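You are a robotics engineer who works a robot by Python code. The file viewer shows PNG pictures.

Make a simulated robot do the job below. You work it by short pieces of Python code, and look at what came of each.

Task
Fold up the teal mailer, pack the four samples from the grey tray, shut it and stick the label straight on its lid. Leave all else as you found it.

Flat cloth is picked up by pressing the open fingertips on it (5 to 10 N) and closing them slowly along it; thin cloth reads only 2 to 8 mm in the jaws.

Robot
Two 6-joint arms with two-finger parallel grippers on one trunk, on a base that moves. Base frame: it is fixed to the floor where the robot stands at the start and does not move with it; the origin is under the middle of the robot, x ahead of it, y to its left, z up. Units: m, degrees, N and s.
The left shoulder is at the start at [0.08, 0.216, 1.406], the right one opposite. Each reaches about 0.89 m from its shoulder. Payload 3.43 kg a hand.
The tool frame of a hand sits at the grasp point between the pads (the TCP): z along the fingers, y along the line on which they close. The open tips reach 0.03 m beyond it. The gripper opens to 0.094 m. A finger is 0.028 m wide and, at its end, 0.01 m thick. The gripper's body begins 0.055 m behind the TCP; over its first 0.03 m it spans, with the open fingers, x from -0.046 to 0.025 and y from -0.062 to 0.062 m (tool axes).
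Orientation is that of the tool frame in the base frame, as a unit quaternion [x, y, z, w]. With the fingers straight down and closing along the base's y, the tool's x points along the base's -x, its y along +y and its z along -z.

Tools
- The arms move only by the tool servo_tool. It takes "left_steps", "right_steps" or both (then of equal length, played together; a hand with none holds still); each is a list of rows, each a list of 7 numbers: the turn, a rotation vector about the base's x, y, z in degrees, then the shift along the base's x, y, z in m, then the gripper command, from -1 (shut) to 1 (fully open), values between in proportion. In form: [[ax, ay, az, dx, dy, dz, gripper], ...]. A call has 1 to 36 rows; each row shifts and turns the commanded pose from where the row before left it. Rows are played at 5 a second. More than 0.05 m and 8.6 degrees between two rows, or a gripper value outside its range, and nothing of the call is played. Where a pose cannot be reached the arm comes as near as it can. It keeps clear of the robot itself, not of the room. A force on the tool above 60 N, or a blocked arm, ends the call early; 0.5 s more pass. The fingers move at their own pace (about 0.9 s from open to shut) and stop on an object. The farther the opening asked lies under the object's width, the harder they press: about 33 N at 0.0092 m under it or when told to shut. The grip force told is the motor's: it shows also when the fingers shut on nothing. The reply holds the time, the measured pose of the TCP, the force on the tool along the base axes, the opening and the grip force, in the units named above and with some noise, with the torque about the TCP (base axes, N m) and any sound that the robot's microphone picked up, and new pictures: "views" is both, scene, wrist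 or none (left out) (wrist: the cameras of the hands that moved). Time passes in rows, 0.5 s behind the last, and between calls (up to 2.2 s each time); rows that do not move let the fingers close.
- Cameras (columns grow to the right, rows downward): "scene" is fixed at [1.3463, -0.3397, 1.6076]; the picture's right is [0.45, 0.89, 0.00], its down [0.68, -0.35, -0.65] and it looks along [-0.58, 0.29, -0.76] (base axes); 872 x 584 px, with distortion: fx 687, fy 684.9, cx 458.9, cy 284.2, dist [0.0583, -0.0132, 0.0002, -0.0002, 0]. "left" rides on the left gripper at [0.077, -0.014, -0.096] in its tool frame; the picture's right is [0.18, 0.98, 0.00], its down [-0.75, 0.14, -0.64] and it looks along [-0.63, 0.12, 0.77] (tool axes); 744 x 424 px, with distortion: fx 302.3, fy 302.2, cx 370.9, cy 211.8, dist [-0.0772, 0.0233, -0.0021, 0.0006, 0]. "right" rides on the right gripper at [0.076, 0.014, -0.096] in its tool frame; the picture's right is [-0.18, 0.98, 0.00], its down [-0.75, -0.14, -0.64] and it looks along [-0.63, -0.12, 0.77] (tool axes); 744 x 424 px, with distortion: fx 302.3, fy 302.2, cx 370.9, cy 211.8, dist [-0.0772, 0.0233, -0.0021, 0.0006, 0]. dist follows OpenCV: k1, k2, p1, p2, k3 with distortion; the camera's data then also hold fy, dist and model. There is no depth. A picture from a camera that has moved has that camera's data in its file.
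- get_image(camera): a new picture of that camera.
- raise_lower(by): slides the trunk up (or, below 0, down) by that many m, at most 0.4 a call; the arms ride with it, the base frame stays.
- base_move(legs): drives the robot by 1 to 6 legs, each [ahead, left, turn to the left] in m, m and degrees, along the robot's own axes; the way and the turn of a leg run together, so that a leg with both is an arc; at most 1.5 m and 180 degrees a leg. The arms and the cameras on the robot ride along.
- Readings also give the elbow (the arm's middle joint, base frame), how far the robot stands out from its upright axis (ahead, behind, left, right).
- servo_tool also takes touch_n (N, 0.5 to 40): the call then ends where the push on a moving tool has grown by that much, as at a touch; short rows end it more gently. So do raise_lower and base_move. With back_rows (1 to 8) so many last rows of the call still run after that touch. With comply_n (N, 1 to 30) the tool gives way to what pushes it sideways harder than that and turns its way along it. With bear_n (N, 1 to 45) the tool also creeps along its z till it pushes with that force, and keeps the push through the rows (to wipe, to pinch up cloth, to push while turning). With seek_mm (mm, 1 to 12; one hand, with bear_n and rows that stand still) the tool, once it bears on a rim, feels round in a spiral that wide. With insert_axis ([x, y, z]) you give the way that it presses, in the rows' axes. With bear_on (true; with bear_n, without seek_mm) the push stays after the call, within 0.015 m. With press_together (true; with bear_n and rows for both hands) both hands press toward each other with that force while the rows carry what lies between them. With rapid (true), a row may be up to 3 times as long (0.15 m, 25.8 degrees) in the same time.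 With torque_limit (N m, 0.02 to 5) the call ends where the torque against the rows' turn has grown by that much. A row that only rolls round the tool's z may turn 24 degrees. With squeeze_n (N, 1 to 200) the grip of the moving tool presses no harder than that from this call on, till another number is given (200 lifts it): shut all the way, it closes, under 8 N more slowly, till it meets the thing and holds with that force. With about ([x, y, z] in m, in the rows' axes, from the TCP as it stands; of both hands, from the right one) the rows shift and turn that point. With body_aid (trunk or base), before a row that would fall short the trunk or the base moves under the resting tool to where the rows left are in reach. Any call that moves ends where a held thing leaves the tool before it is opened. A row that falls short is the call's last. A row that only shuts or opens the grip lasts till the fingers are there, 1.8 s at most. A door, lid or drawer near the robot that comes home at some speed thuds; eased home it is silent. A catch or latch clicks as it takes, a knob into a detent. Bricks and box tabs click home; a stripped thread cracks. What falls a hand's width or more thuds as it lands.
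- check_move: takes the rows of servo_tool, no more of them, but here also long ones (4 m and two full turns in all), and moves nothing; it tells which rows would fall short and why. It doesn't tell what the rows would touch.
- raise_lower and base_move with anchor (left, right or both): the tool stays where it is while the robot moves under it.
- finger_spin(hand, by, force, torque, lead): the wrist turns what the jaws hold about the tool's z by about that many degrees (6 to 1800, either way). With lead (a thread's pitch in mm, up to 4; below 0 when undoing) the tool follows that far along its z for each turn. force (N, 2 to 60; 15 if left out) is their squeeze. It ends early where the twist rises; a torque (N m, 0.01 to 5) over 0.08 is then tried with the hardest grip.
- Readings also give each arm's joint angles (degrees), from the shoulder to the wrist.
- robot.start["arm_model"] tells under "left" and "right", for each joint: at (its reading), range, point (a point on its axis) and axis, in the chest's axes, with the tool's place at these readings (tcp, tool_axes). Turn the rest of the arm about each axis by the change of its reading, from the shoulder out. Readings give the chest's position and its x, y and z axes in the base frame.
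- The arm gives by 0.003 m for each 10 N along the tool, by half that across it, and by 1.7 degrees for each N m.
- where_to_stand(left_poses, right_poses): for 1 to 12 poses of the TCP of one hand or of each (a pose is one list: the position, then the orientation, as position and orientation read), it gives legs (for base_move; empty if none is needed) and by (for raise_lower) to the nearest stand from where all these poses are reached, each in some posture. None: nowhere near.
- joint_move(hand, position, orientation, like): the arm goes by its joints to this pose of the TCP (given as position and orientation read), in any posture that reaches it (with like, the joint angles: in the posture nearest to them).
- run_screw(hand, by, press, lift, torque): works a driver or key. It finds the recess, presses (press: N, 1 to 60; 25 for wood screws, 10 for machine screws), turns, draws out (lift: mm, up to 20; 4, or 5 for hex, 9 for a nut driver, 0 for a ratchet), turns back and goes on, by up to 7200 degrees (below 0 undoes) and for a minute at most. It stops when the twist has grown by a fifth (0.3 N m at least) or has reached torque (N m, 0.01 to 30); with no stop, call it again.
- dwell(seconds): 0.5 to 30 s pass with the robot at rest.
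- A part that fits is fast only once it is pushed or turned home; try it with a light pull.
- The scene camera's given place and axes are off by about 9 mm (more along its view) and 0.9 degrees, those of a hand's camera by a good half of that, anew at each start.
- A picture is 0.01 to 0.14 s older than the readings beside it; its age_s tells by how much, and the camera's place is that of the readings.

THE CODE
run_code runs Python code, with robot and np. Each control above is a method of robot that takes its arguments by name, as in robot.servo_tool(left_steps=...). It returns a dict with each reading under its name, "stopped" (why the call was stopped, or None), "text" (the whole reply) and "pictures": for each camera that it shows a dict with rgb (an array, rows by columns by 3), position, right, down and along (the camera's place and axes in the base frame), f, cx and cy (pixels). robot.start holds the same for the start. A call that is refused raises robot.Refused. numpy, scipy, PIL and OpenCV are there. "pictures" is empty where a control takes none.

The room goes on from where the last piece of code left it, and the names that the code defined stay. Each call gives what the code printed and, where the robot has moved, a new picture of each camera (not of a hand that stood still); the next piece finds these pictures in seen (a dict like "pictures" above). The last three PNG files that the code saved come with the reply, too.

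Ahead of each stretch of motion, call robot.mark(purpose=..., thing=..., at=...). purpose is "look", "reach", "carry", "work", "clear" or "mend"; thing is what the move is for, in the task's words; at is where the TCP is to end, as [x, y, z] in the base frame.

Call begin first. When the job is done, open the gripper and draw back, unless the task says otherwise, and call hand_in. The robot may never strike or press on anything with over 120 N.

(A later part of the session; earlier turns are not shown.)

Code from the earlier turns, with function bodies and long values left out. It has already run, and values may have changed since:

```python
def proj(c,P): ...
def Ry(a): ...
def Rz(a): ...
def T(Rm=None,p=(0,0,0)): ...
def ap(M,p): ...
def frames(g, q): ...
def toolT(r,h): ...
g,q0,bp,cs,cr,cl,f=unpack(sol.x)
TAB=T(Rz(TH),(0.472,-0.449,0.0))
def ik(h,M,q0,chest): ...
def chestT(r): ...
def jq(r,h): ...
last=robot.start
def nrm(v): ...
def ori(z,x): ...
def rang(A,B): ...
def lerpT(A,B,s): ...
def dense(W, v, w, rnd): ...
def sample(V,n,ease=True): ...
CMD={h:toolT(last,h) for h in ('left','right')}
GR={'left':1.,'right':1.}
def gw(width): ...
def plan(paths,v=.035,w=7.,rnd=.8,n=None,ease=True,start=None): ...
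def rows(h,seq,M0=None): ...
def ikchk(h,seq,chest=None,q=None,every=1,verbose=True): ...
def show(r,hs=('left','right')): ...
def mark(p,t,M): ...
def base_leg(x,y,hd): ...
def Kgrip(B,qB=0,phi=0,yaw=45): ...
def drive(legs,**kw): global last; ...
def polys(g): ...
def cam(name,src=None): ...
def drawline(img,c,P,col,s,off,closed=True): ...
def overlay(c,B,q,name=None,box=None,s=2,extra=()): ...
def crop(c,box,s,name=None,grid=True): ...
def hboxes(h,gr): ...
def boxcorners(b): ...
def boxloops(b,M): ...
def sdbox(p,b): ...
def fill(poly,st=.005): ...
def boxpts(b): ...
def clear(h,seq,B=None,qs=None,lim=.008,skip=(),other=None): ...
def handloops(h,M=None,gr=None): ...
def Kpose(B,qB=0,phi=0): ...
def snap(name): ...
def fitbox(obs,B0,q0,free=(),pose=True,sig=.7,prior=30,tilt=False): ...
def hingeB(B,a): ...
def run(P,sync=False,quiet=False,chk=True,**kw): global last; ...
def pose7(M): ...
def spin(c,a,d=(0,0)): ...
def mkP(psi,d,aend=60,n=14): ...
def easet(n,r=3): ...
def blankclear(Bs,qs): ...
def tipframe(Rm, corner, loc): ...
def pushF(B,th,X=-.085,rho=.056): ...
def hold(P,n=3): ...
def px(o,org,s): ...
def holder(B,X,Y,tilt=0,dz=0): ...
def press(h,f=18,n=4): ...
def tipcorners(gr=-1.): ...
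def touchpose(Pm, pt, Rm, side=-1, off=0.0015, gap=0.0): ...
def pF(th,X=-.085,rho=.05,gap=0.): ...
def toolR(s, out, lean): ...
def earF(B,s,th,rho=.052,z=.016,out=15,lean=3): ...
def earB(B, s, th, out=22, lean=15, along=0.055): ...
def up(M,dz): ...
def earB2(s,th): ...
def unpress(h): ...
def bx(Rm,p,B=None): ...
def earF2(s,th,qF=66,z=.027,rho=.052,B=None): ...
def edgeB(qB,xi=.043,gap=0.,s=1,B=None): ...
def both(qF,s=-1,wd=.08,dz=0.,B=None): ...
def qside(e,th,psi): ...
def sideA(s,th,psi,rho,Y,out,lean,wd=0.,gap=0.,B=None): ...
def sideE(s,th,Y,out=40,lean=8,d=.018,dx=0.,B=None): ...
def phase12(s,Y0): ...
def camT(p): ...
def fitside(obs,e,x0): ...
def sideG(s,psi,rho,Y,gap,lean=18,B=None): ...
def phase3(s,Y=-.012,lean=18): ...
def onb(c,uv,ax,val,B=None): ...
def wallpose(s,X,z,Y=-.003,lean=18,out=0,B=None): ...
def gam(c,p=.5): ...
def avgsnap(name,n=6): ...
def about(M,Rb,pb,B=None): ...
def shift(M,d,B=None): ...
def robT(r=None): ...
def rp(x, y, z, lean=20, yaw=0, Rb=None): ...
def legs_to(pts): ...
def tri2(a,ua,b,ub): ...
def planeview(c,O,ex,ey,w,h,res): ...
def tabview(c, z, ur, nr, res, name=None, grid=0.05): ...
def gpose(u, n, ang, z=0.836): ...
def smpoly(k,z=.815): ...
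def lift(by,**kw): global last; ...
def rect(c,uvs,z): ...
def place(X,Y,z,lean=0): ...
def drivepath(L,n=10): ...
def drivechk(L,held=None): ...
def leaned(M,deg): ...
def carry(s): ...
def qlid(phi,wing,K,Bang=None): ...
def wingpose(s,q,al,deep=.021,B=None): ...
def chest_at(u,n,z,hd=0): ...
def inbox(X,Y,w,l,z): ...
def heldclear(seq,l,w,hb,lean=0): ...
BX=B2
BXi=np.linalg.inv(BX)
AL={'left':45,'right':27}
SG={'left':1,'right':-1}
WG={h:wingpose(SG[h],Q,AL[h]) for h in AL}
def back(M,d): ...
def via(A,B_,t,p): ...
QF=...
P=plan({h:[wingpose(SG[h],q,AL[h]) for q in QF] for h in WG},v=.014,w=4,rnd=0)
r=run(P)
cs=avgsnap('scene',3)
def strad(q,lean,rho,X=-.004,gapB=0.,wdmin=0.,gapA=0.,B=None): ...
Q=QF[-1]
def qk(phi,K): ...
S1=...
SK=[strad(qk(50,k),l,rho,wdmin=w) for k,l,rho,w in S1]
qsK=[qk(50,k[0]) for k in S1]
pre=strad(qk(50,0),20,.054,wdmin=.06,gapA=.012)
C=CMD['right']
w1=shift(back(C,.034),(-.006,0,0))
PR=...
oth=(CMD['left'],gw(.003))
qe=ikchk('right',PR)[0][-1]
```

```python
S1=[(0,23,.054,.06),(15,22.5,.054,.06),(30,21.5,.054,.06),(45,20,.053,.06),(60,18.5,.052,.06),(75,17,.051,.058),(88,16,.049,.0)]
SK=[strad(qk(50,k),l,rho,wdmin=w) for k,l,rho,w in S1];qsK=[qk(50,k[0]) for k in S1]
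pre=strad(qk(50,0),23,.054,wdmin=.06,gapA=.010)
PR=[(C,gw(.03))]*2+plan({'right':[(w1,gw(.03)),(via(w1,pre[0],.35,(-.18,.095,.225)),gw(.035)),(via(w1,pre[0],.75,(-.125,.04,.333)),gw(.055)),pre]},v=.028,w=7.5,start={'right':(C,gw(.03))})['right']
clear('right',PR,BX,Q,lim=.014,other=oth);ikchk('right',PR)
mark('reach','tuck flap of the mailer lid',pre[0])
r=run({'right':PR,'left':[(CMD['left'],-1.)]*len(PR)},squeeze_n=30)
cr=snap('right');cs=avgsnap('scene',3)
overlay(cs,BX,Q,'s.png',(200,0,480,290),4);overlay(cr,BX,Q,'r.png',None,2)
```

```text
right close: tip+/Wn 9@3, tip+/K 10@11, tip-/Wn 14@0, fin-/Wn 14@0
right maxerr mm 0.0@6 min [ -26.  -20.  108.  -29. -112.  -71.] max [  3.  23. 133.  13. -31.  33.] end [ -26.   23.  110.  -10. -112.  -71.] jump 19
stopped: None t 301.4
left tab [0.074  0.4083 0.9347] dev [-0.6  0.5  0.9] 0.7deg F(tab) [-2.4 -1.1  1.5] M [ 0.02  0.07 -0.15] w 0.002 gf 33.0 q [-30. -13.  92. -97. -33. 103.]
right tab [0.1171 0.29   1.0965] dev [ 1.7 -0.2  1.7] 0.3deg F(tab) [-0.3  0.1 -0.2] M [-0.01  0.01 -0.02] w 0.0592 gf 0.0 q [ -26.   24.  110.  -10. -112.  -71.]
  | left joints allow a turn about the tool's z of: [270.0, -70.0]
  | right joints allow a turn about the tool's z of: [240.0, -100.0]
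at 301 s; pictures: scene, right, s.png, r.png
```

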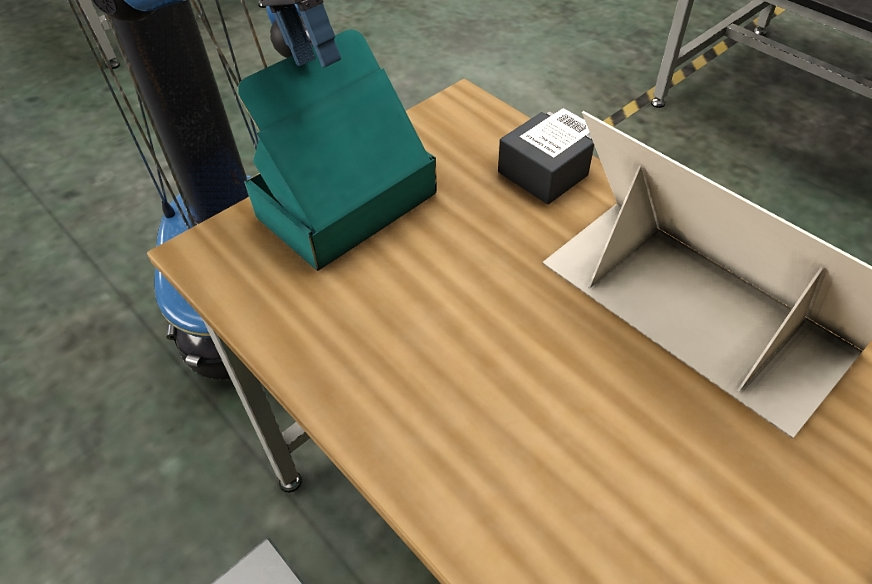

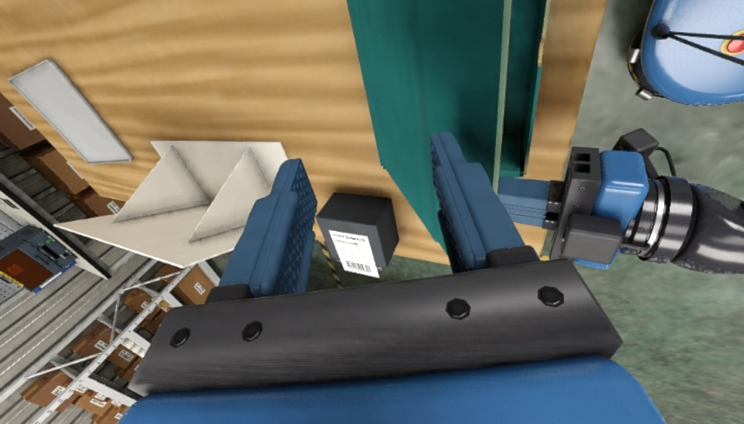

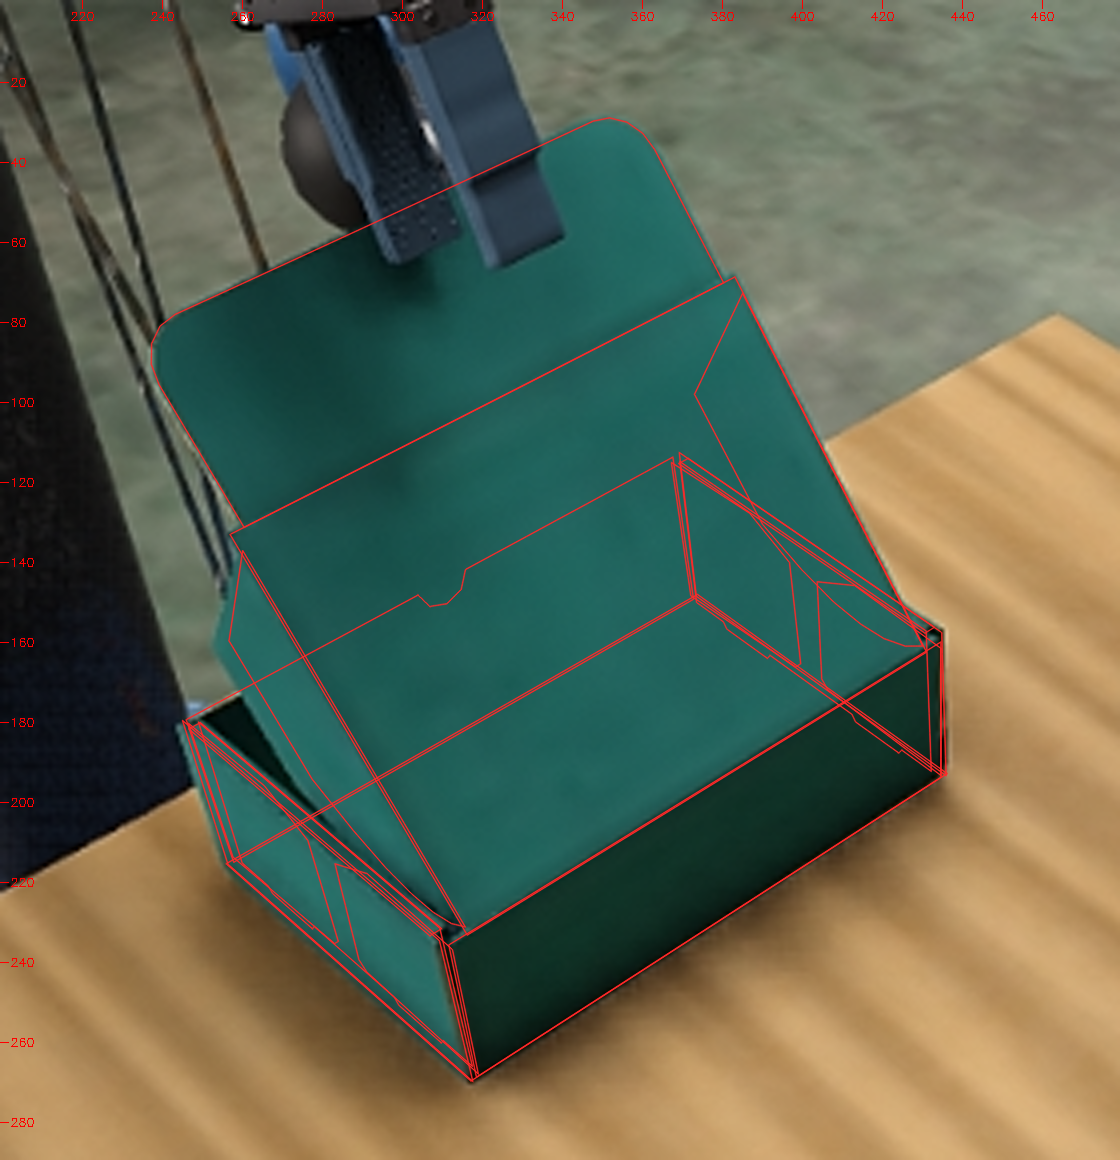

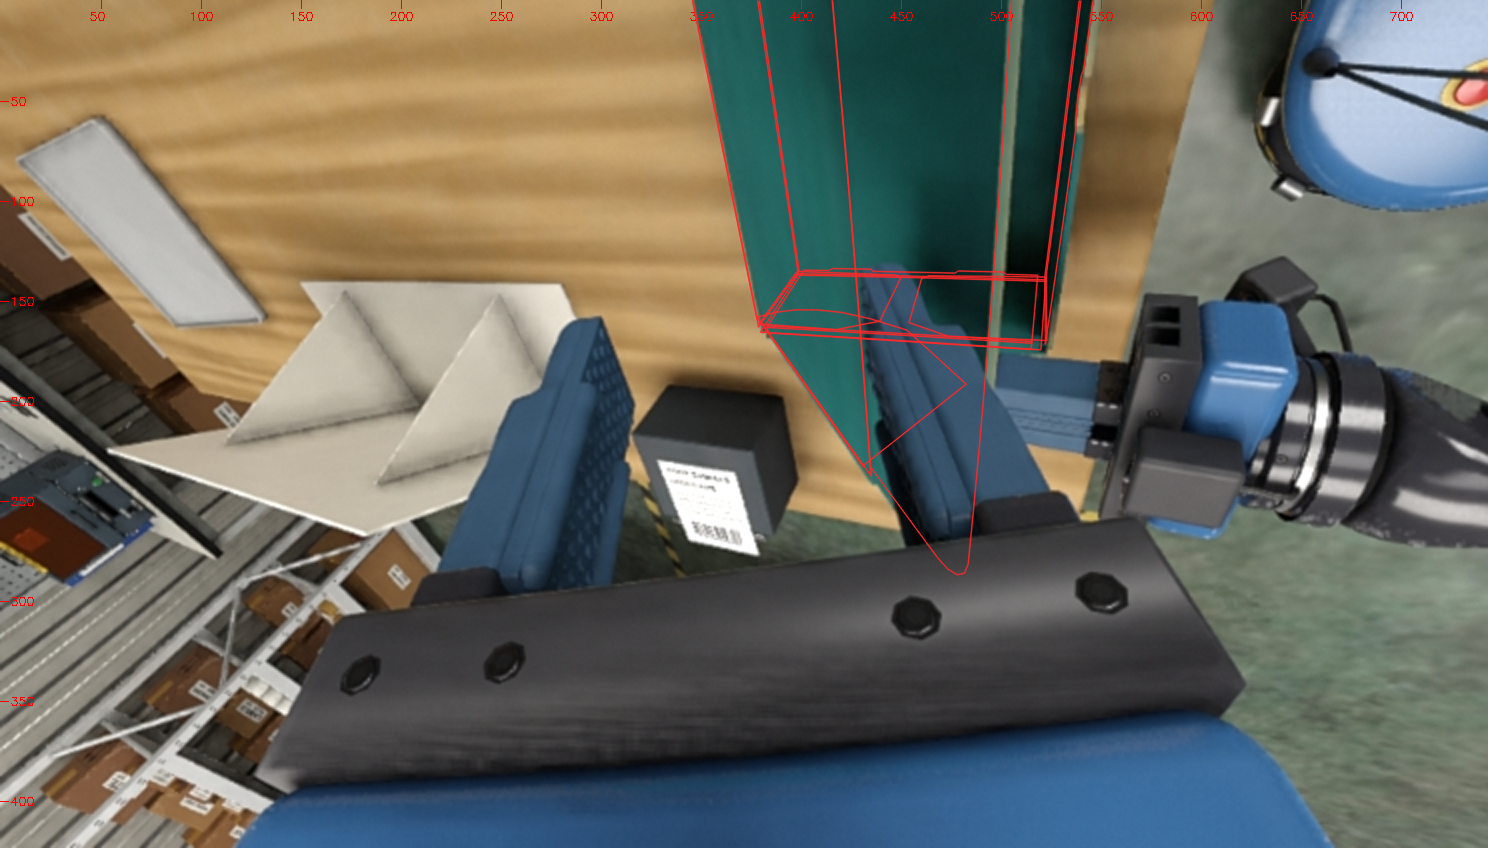

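```python
CMD['right']=lerpT(CMD['right'],toolT(last,'right'),.7)
P=plan({'right':SK},v=.010,w=4,rnd=0);print(len(P['right']))
mark('work','tuck flap of the mailer lid',SK[-1][0])
r=run(P)
cr=snap('right');cs=avgsnap('scene',3);cl=snap('left')
overlay(cs,BX,qsK[-1],'s.png',(200,0,480,290),4);overlay(cr,BX,qsK[-1],'r.png',(200,0,650,300),3)
```

```text
12
stopped: None t 305.2
left tab [0.073  0.4081 0.9338] dev [-1.6  0.2 -0. ] 0.4deg F(tab) [ 1.1  1.6 -1.9] M [ 0.04 -0.02  0.03] w 0.002 gf 33.2 q [-30. -13.  92. -98. -33. 103.]
right tab [0.0954 0.2905 1.0133] dev [-0.9  0.5  1.7] 0.3deg F(tab) [ 0.1 -1.2  4.4] M [-0.05 -0.    0.04] w 0.052 gf 2.9 q [ -26.   18.  103.   -7. -107.  -69.]
  | right joints allow a turn about the tool's z of: [240.0, -100.0]
at 305 s; pictures: scene, right, s.png, r.png
```

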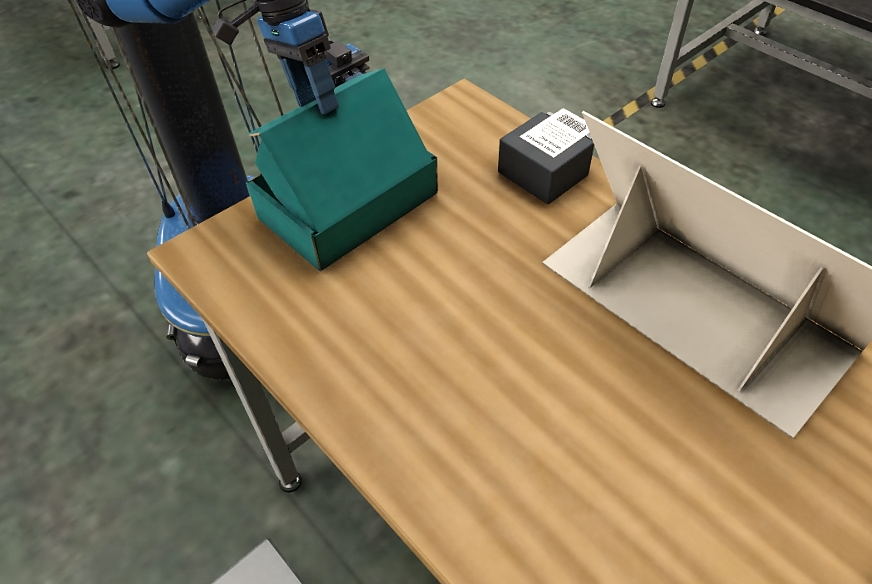

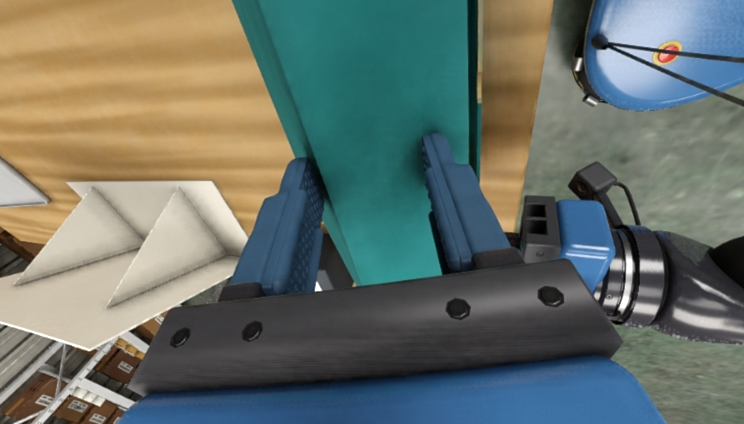

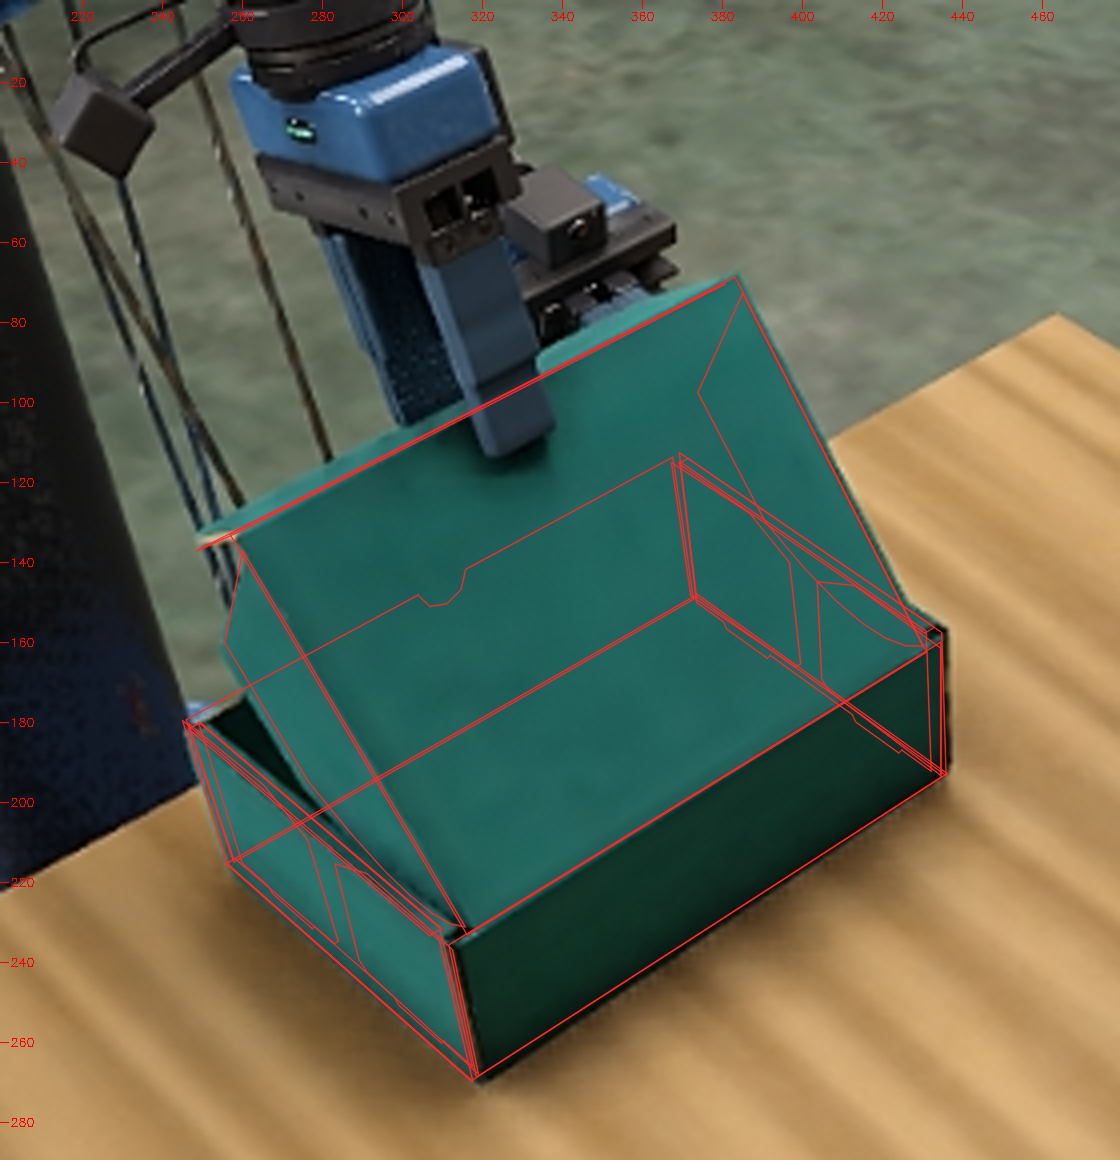

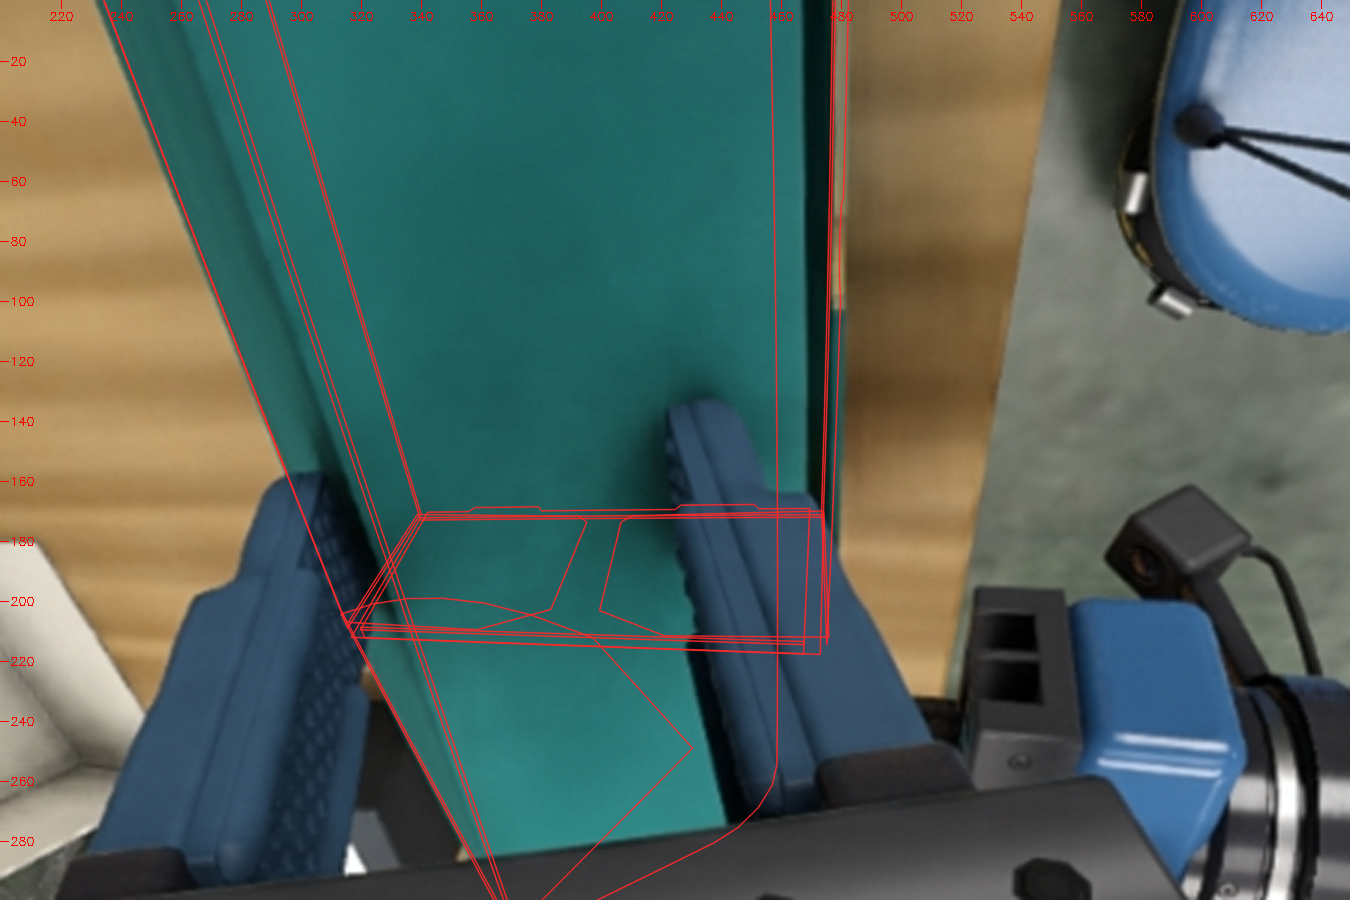

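```python
BX=BX@T(None,(0,-.002,0));BXi=np.linalg.inv(BX)
def qk(phi,K): return qlid(phi,90,K,89.5)
def hp(u,n,z,az,pitch=0.):
    # level hand, jaws closing upright, camera on its left; az in table axes, pitch down
    return TAB@T(Rz(az)@Ry(pitch)@ori((1,0,0),(0,1,0)),(u,n,z))
C=CMD['left'];w1=shift(back(C,.036),(.006,0,0));LR=hp(.02,.53,.965,-50,15)
PLf=[(C,gw(.026))]*2+plan({'left':[w1,via(w1,LR,.25,(.175,.115,.15)),(LR,gw(.03))]},v=.025,w=7,start={'left':(C,gw(.026))})['left']
clear('left',PLf,BX,qk(50,86),lim=.014,other=(CMD['right'],gw(.052)));print(ikchk('left',PLf)[0].round())
S2=[(49,98,15,.048),(47.5,110,15,.046),(45,121,17,.044),(41,126,21,.043),(35,126,27,.042),(29,125,32,.041),(23,123,36,.040),(18,120,38,.039)]
SK2=[strad(qk(p,k),l,rho) for p,k,l,rho in S2];qs2=[qk(p,k) for p,k,_,_ in S2]
for (M,gr),q in zip(SK2,qs2): print((BXi@M)[:3,3].round(4),round((gr+1)*.047,4),'tip',ap(frames(g,q)['K'],(0,-.0715,-.0024)).round(3))
clear('right',SK2,BX,qs2,lim=.012,skip=('K','L'));ikchk('right',SK2)
print(robot.check_move(left_steps=rows('left',PLf))['text'],robot.check_move(right_steps=rows('right',SK2))['text'])
```

```text
left close: fin-/K 8@3, tip-/Wf 10@3, tip+/Wf 10@0, tip-/K 10@4, fin+/Wf 11@0
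left maxerr mm 89.6@14 min [ -32.  -28.   92. -164.  -34.    4.] max [ 31. -11. 109. -89.  81. 141.] end [  31.  -11.  103. -105.   81.    4.] jump 86
[[ -31.  -13.   92.  -98.  -33.  103.]
 [ -31.  -13.   92.  -98.  -33.  103.]
 [ -31.  -13.   92.  -98.  -34.  103.]
 [ -32.  -15.   94.  -98.  -34.  103.]
 [ -32.  -18.   96. -101.  -33.  104.]
 [ -28.  -21.   98. -109.  -28.  107.]
 [ -22.  -23.   99. -125.  -22.  116.]
 [ -15.  -25.  100. -155.  -16.  138.]
 [ -13.  -26.  101. -164.  -16.  141.]
 [ -13.  -26.  102. -164.  -15.  135.]
 [ -13.  -26.  103. -164.  -14.  129.]
 [ -13.  -27.  104. -164.  -12.  123.]
 [ -13.  -27.  106. -164.   -9.  117.]
 [ -12.  -28.  107. -164.   -6.  111.]
 [ -12.  -28.  109. -164.   -2.  104.]
 [  24.  -19.  100.  -89.   61.   18.]
 [  27.  -17.  100.  -93.   66.   15.]
 [  28.  -15.  101.  -96.   70.   12.]
 [  30.  -14.  101. -100.   75.    9.]
 [  31.  -12.  102. -103.   78.    7.]
 [  31.  -12.  102. -105.   80.    5.]
 [  31.  -11.  103. -105.   81.    4.]
 [  31.  -11.  103. -105.   81.    4.]]
[-0.004   0.0354  0.2013] 0.0514 tip [0.    0.071 0.145]
[-0.004   0.031   0.1929] 0.0488 tip [0.    0.06  0.132]
[-0.004   0.03    0.1851] 0.0443 tip [0.    0.05  0.121]
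[-0.004   0.035   0.1763] 0.0417 tip [0.    0.046 0.11 ]
[-0.004   0.0453  0.1642] 0.0408 tip [0.    0.049 0.096]
[-0.004   0.054   0.1511] 0.0407 tip [0.    0.052 0.082]
[-0.004   0.0611  0.1374] 0.0413 tip [0.    0.054 0.068]
[-0.004   0.0656  0.1258] 0.0428 tip [0.    0.057 0.055]
right close: none
right maxerr mm 0.0@7 min [ -32.   -0.   99.  -19. -105.  -69.] max [-25.  19. 105.  -6. -71. -59.] end [-32.  -0. 104. -19. -71. -59.] jump 7
left hand would fall short: row 9, 10, 11, 12, 13, 14, 15, 16, 17, 18, 19, 20, 21 (row 9: joint 4 at its end (1 is at the shoulder); short by 0.009 m and 5.0 degrees; another posture of the arm reaches the last pose; with body_aid the robot looks for a place from which the rows are in reach) every row is in reach
at 305 s; pictures: scene
```

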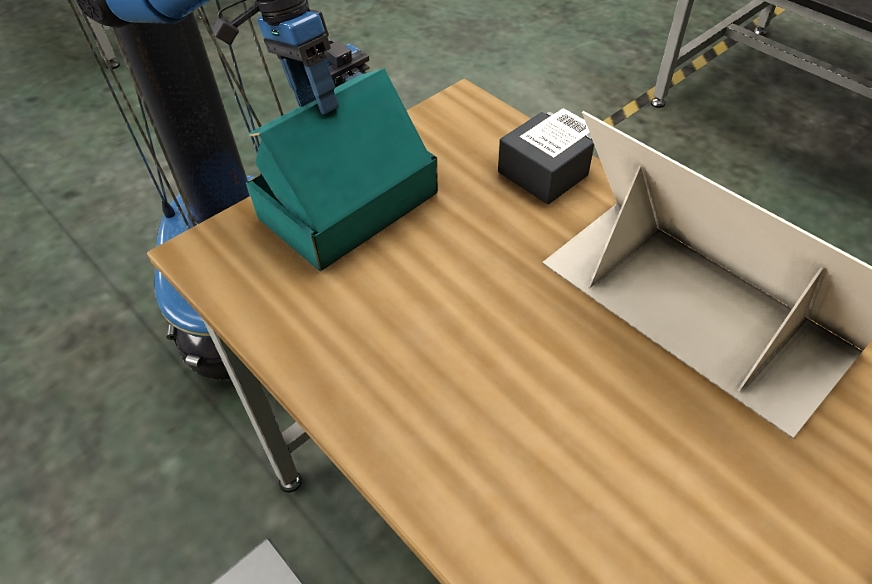

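```python
def hp(u,n,z,az,pitch=0.):
    # jaws closing upright, camera on the hand's right; az in table axes, pitch down
    return TAB@T(Rz(az)@Ry(pitch)@ori((1,0,0),(0,-1,0)),(u,n,z))
LR=hp(.025,.53,.955,-50,38)
w2=BX@T(toolR(1,0,62),(.185,.105,.15))
PLf=[(C,gw(.026))]*2+plan({'left':[w1,w2,(LR,gw(.03))]},v=.025,w=7.5,start={'left':(C,gw(.026))})['left']
clear('left',PLf,BX,qk(50,86),lim=.014,other=(CMD['right'],gw(.052)));print(ikchk('left',PLf)[0].round())
print(robot.check_move(left_steps=rows('left',PLf))['text'])
```

```text
left close: fin-/K 8@3, tip-/Wf 9@3, tip+/Wf 10@0, fin+/Wf 11@0, tip-/K 11@4
left maxerr mm 0.0@17 min [-32. -23.  92. -98. -85.  12.] max [ 24.  -9. 122.  49. -31. 103.] end [ 24.  -9. 112.  49. -85.  21.] jump 25
[[-31. -13.  92. -98. -33. 103.]
 [-31. -13.  92. -98. -33. 103.]
 [-31. -13.  93. -97. -34. 103.]
 [-32. -15.  95. -95. -34. 101.]
 [-31. -19. 100. -88. -33.  94.]
 [-28. -21. 106. -70. -31.  76.]
 [-22. -23. 112. -46. -31.  51.]
 [-16. -23. 117. -26. -35.  33.]
 [-11. -23. 119. -12. -40.  23.]
 [ -7. -22. 121.  -1. -44.  17.]
 [ -2. -21. 122.   9. -49.  14.]
 [  3. -20. 122.  17. -55.  12.]
 [  7. -18. 121.  24. -61.  12.]
 [ 11. -16. 120.  30. -67.  12.]
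 [ 15. -15. 119.  36. -72.  14.]
 [ 19. -13. 117.  41. -77.  16.]
 [ 21. -11. 114.  45. -81.  18.]
 [ 23. -10. 113.  48. -84.  20.]
 [ 24.  -9. 112.  49. -85.  21.]
 [ 24.  -9. 112.  49. -85.  21.]]
every row is in reach
at 305 s; pictures: scene
```

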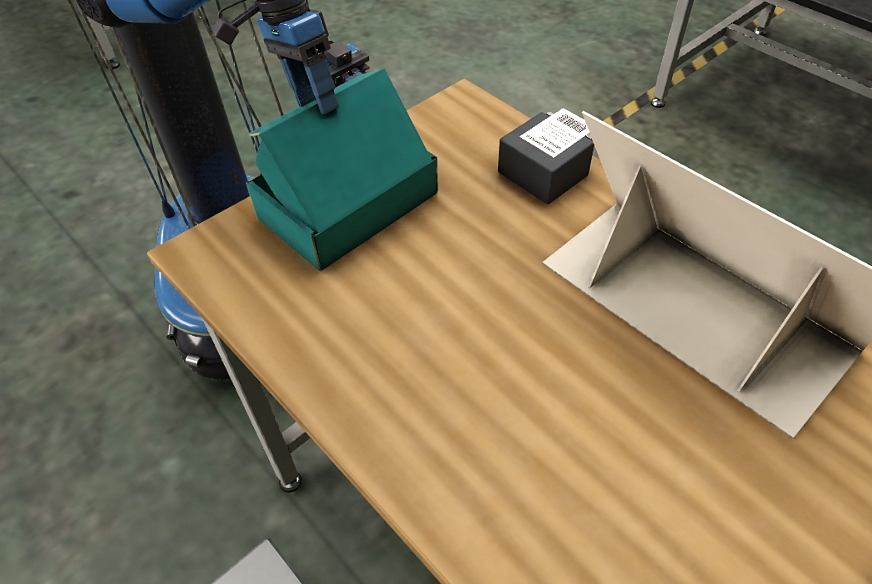

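```python
CMD['right']=lerpT(CMD['right'],toolT(last,'right'),.3)
PRr=[(CMD['right'],GR['right'])]*8+plan({'right':SK2[:5]},n=12,rnd=0)['right']
mark('work','tuck flap of the mailer lid',SK2[4][0])
r=run({'left':PLf,'right':PRr})
cr=snap('right');cs=avgsnap('scene',3);cl=snap('left')
overlay(cs,BX,qs2[4],'s.png',(200,20,480,290),4);overlay(cl,BX,qs2[4],'l.png',None,2)
```

```text
Traceback (most recent call last):
  File "code131", line 4, in <module>
    r=run({'left':PLf,'right':PRr})
  File "code22", line 8, in run
    c=robot.check_move(**a)['text']
      ~~~~~~~~~~~~~~~~^^^^^
Refused: give rows for one hand, or as many for the one as for the other
at 305 s; pictures: none, as the robot has not moved
```

```python
def pad(P):
    n=max(len(s) for s in P.values());return {h:list(s)+[s[-1]]*(n-len(s)) for h,s in P.items()}
r=run(pad({'left':PLf,'right':PRr}))
cr=snap('right');cs=avgsnap('scene',3);cl=snap('left')
overlay(cs,BX,qs2[4],'s.png',(200,20,480,290),4);overlay(cl,BX,qs2[4],'l.png',None,2)
```

```text
stopped: None t 310.6
left tab [0.0248 0.531  0.9553] dev [-0.2  1.   0.3] 0.6deg F(tab) [0.8 0.7 0.3] M [0.02 0.   0.  ] w 0.0298 gf 0.1 q [ 24.  -9. 112.  50. -85.  20.]
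right tab [0.0889 0.2906 0.9689] dev [-2.1  0.6  2.5] 0.4deg F(tab) [-1.1 -0.6  2.4] M [0.02 0.06 0.01] w 0.0416 gf 0.0 q [-28.   9. 104. -12. -90. -66.]
  | left joints allow a turn about the tool's z of: [190.0, -150.0]
  | right joints allow a turn about the tool's z of: [230.0, -100.0]
at 311 s; pictures: scene, right, left, s.png, l.png
```

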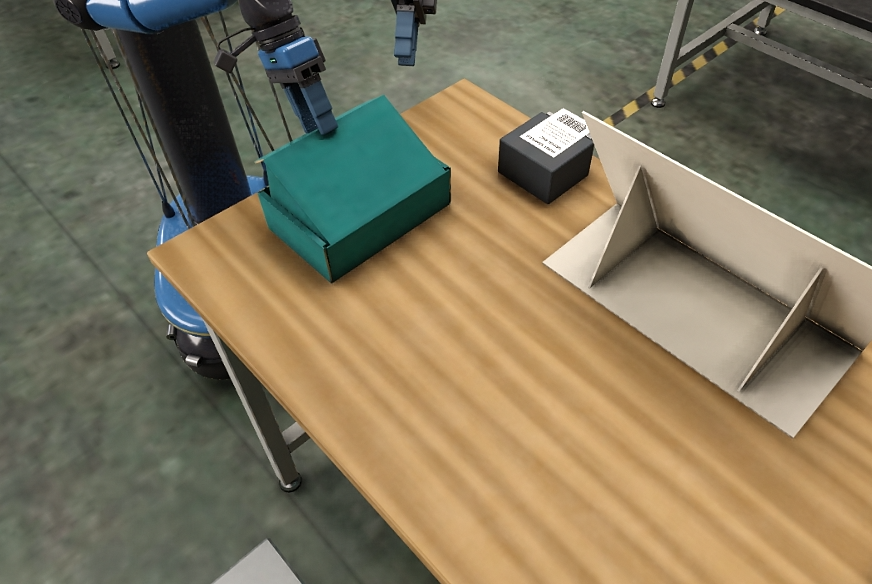

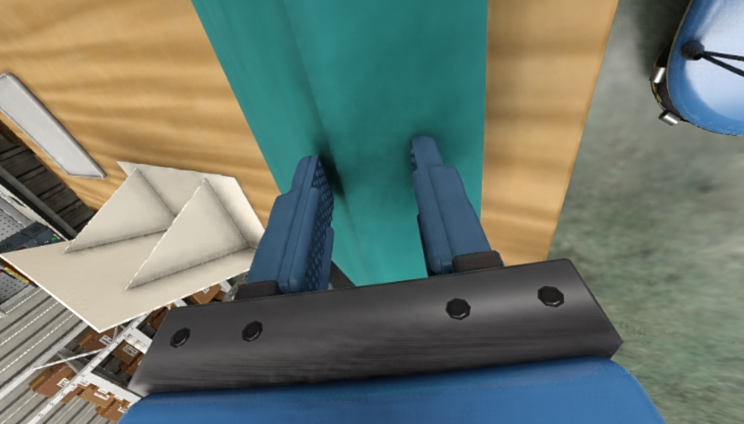

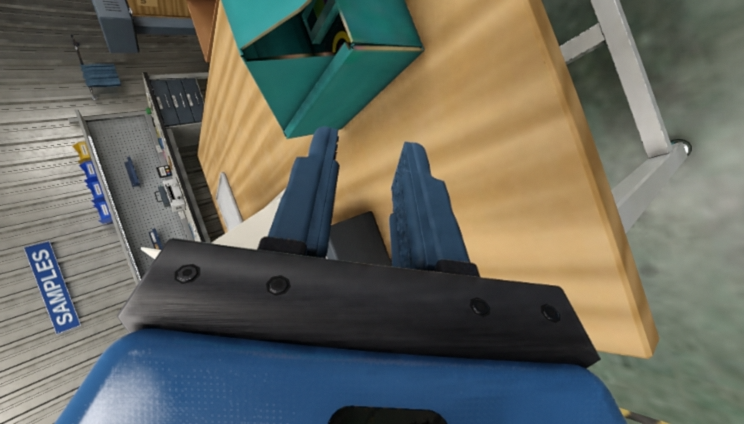

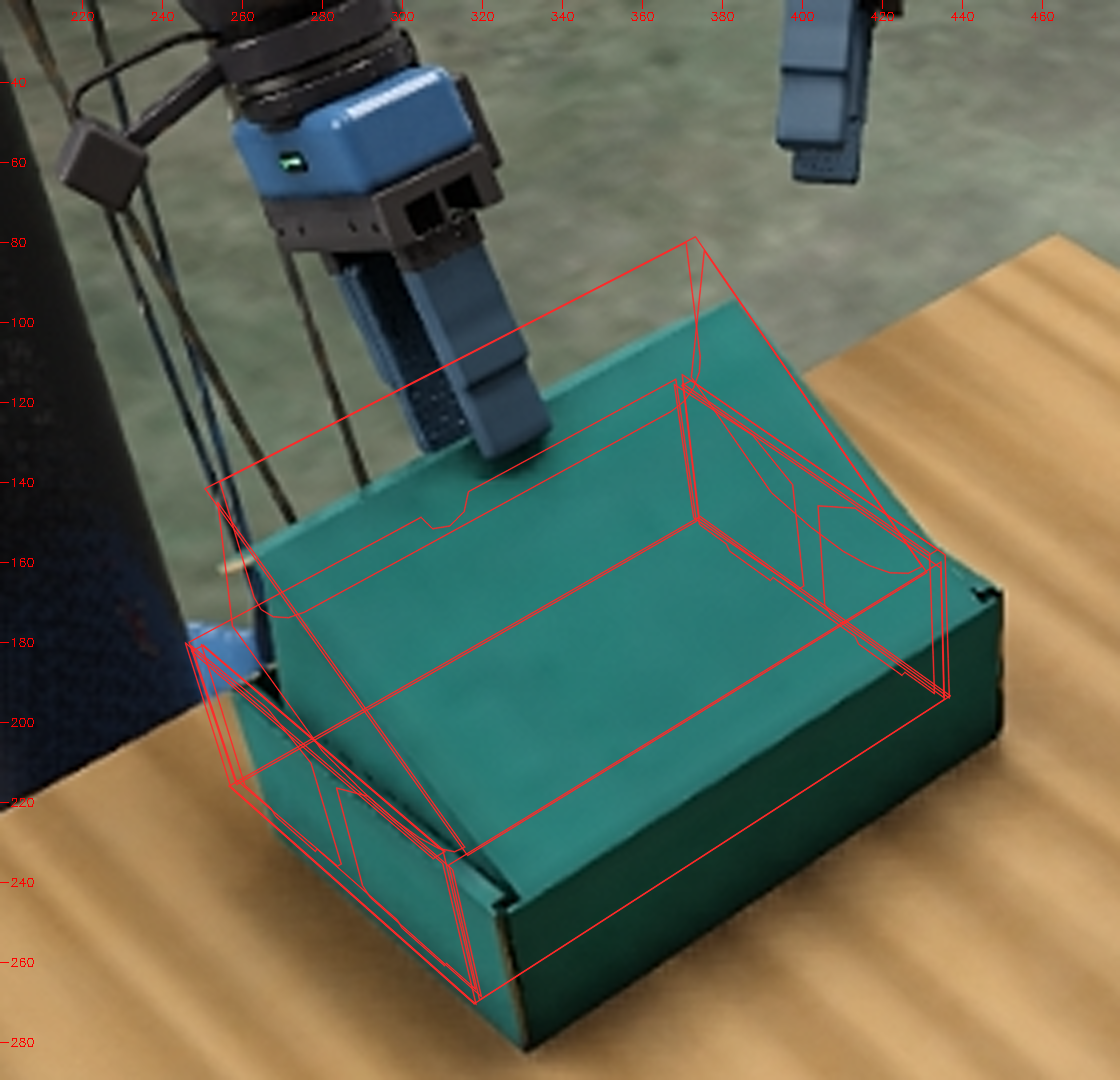

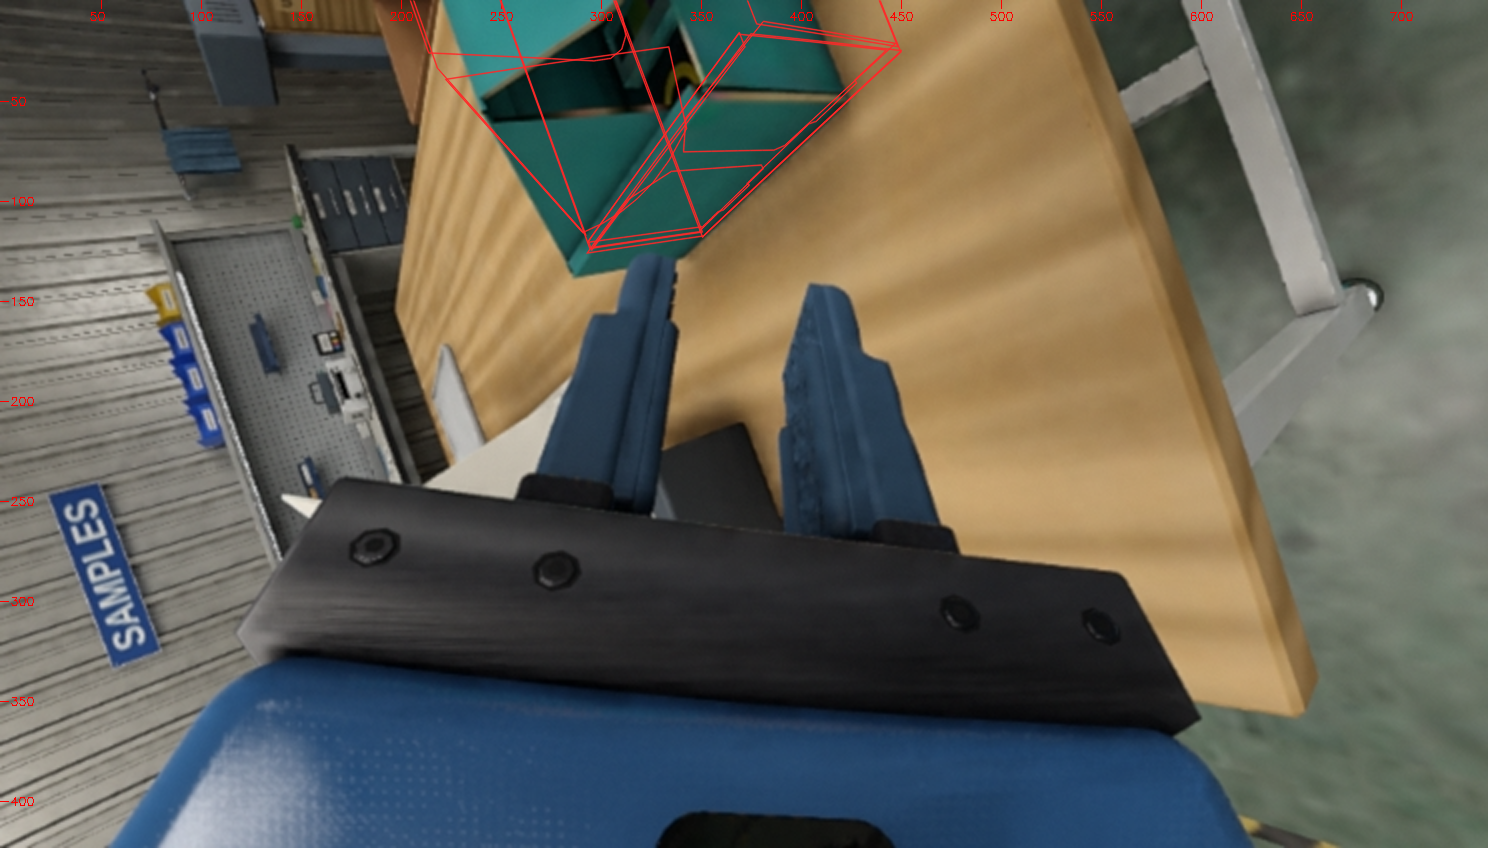

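```python
cs=avgsnap('scene',5);cl=avgsnap('left',4);cr=avgsnap('right',4)
q0=qlid(31,90,70,88)
obs=[(cs,{'cutnB':(331,280.5),'cutfB':(448,202.5),'Ln':(262.7,160),'Lf':(383.8,96),'Bn_top':(327,246.5),'Bf_top':(447.5,171)}),
     (cl,{'Lf':(241.5,56),'SfF':(347,46),'cutfF':(420,45.5),'SfB':(288,135.5)})]
B2,q2=fitbox(obs,BX@T(None,(0,-.026,0)),q0,free=('B','L'))
print('phi',180-q2['B']-q2['L'])
def fitK(B,q,c,uvs):
    def rs(x):
        e=proj(c,ap(B@frames(g,dict(q,K=x[0]))['K'],[(X,-.0715,-.0024) for X in np.linspace(-.09,.09,181)]))
        return [np.linalg.norm(e-uv,axis=1).min() for uv in uvs]
    ks=np.arange(30,140,.5);k=ks[np.argmin([np.sum(np.square(rs([k]))) for k in ks])];print('K',k,np.round(rs([k]),1));return k
q2['K']=fitK(B2,q2,cr,[(487,20),(485.5,100),(481,200)])
overlay(cs,B2,q2,'s.png',(220,50,480,300),4);overlay(cl,B2,q2,'l.png',(190,0,470,160),5);overlay(cr,B2,q2,'r.png',(150,0,600,300),3)
```

```text
shift [-2.  -6.1] yaw -0.02 | tab [0.1683 0.2928 0.8022] 90.51 {'B': 86.8, 'L': 66.2} res [ 0.4  1.1 -0.   1.8 -0.6  0.2 -0.4 -0.3 -1.2  2.8  1.9  0.  -0.   0.   3.1  0.2  1.3 -0.2 -4.2  1.3] 
phi 26.952070873214893
K 61.5 [0.6 1.  0.9]
at 311 s; pictures: s.png, l.png, r.png
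```

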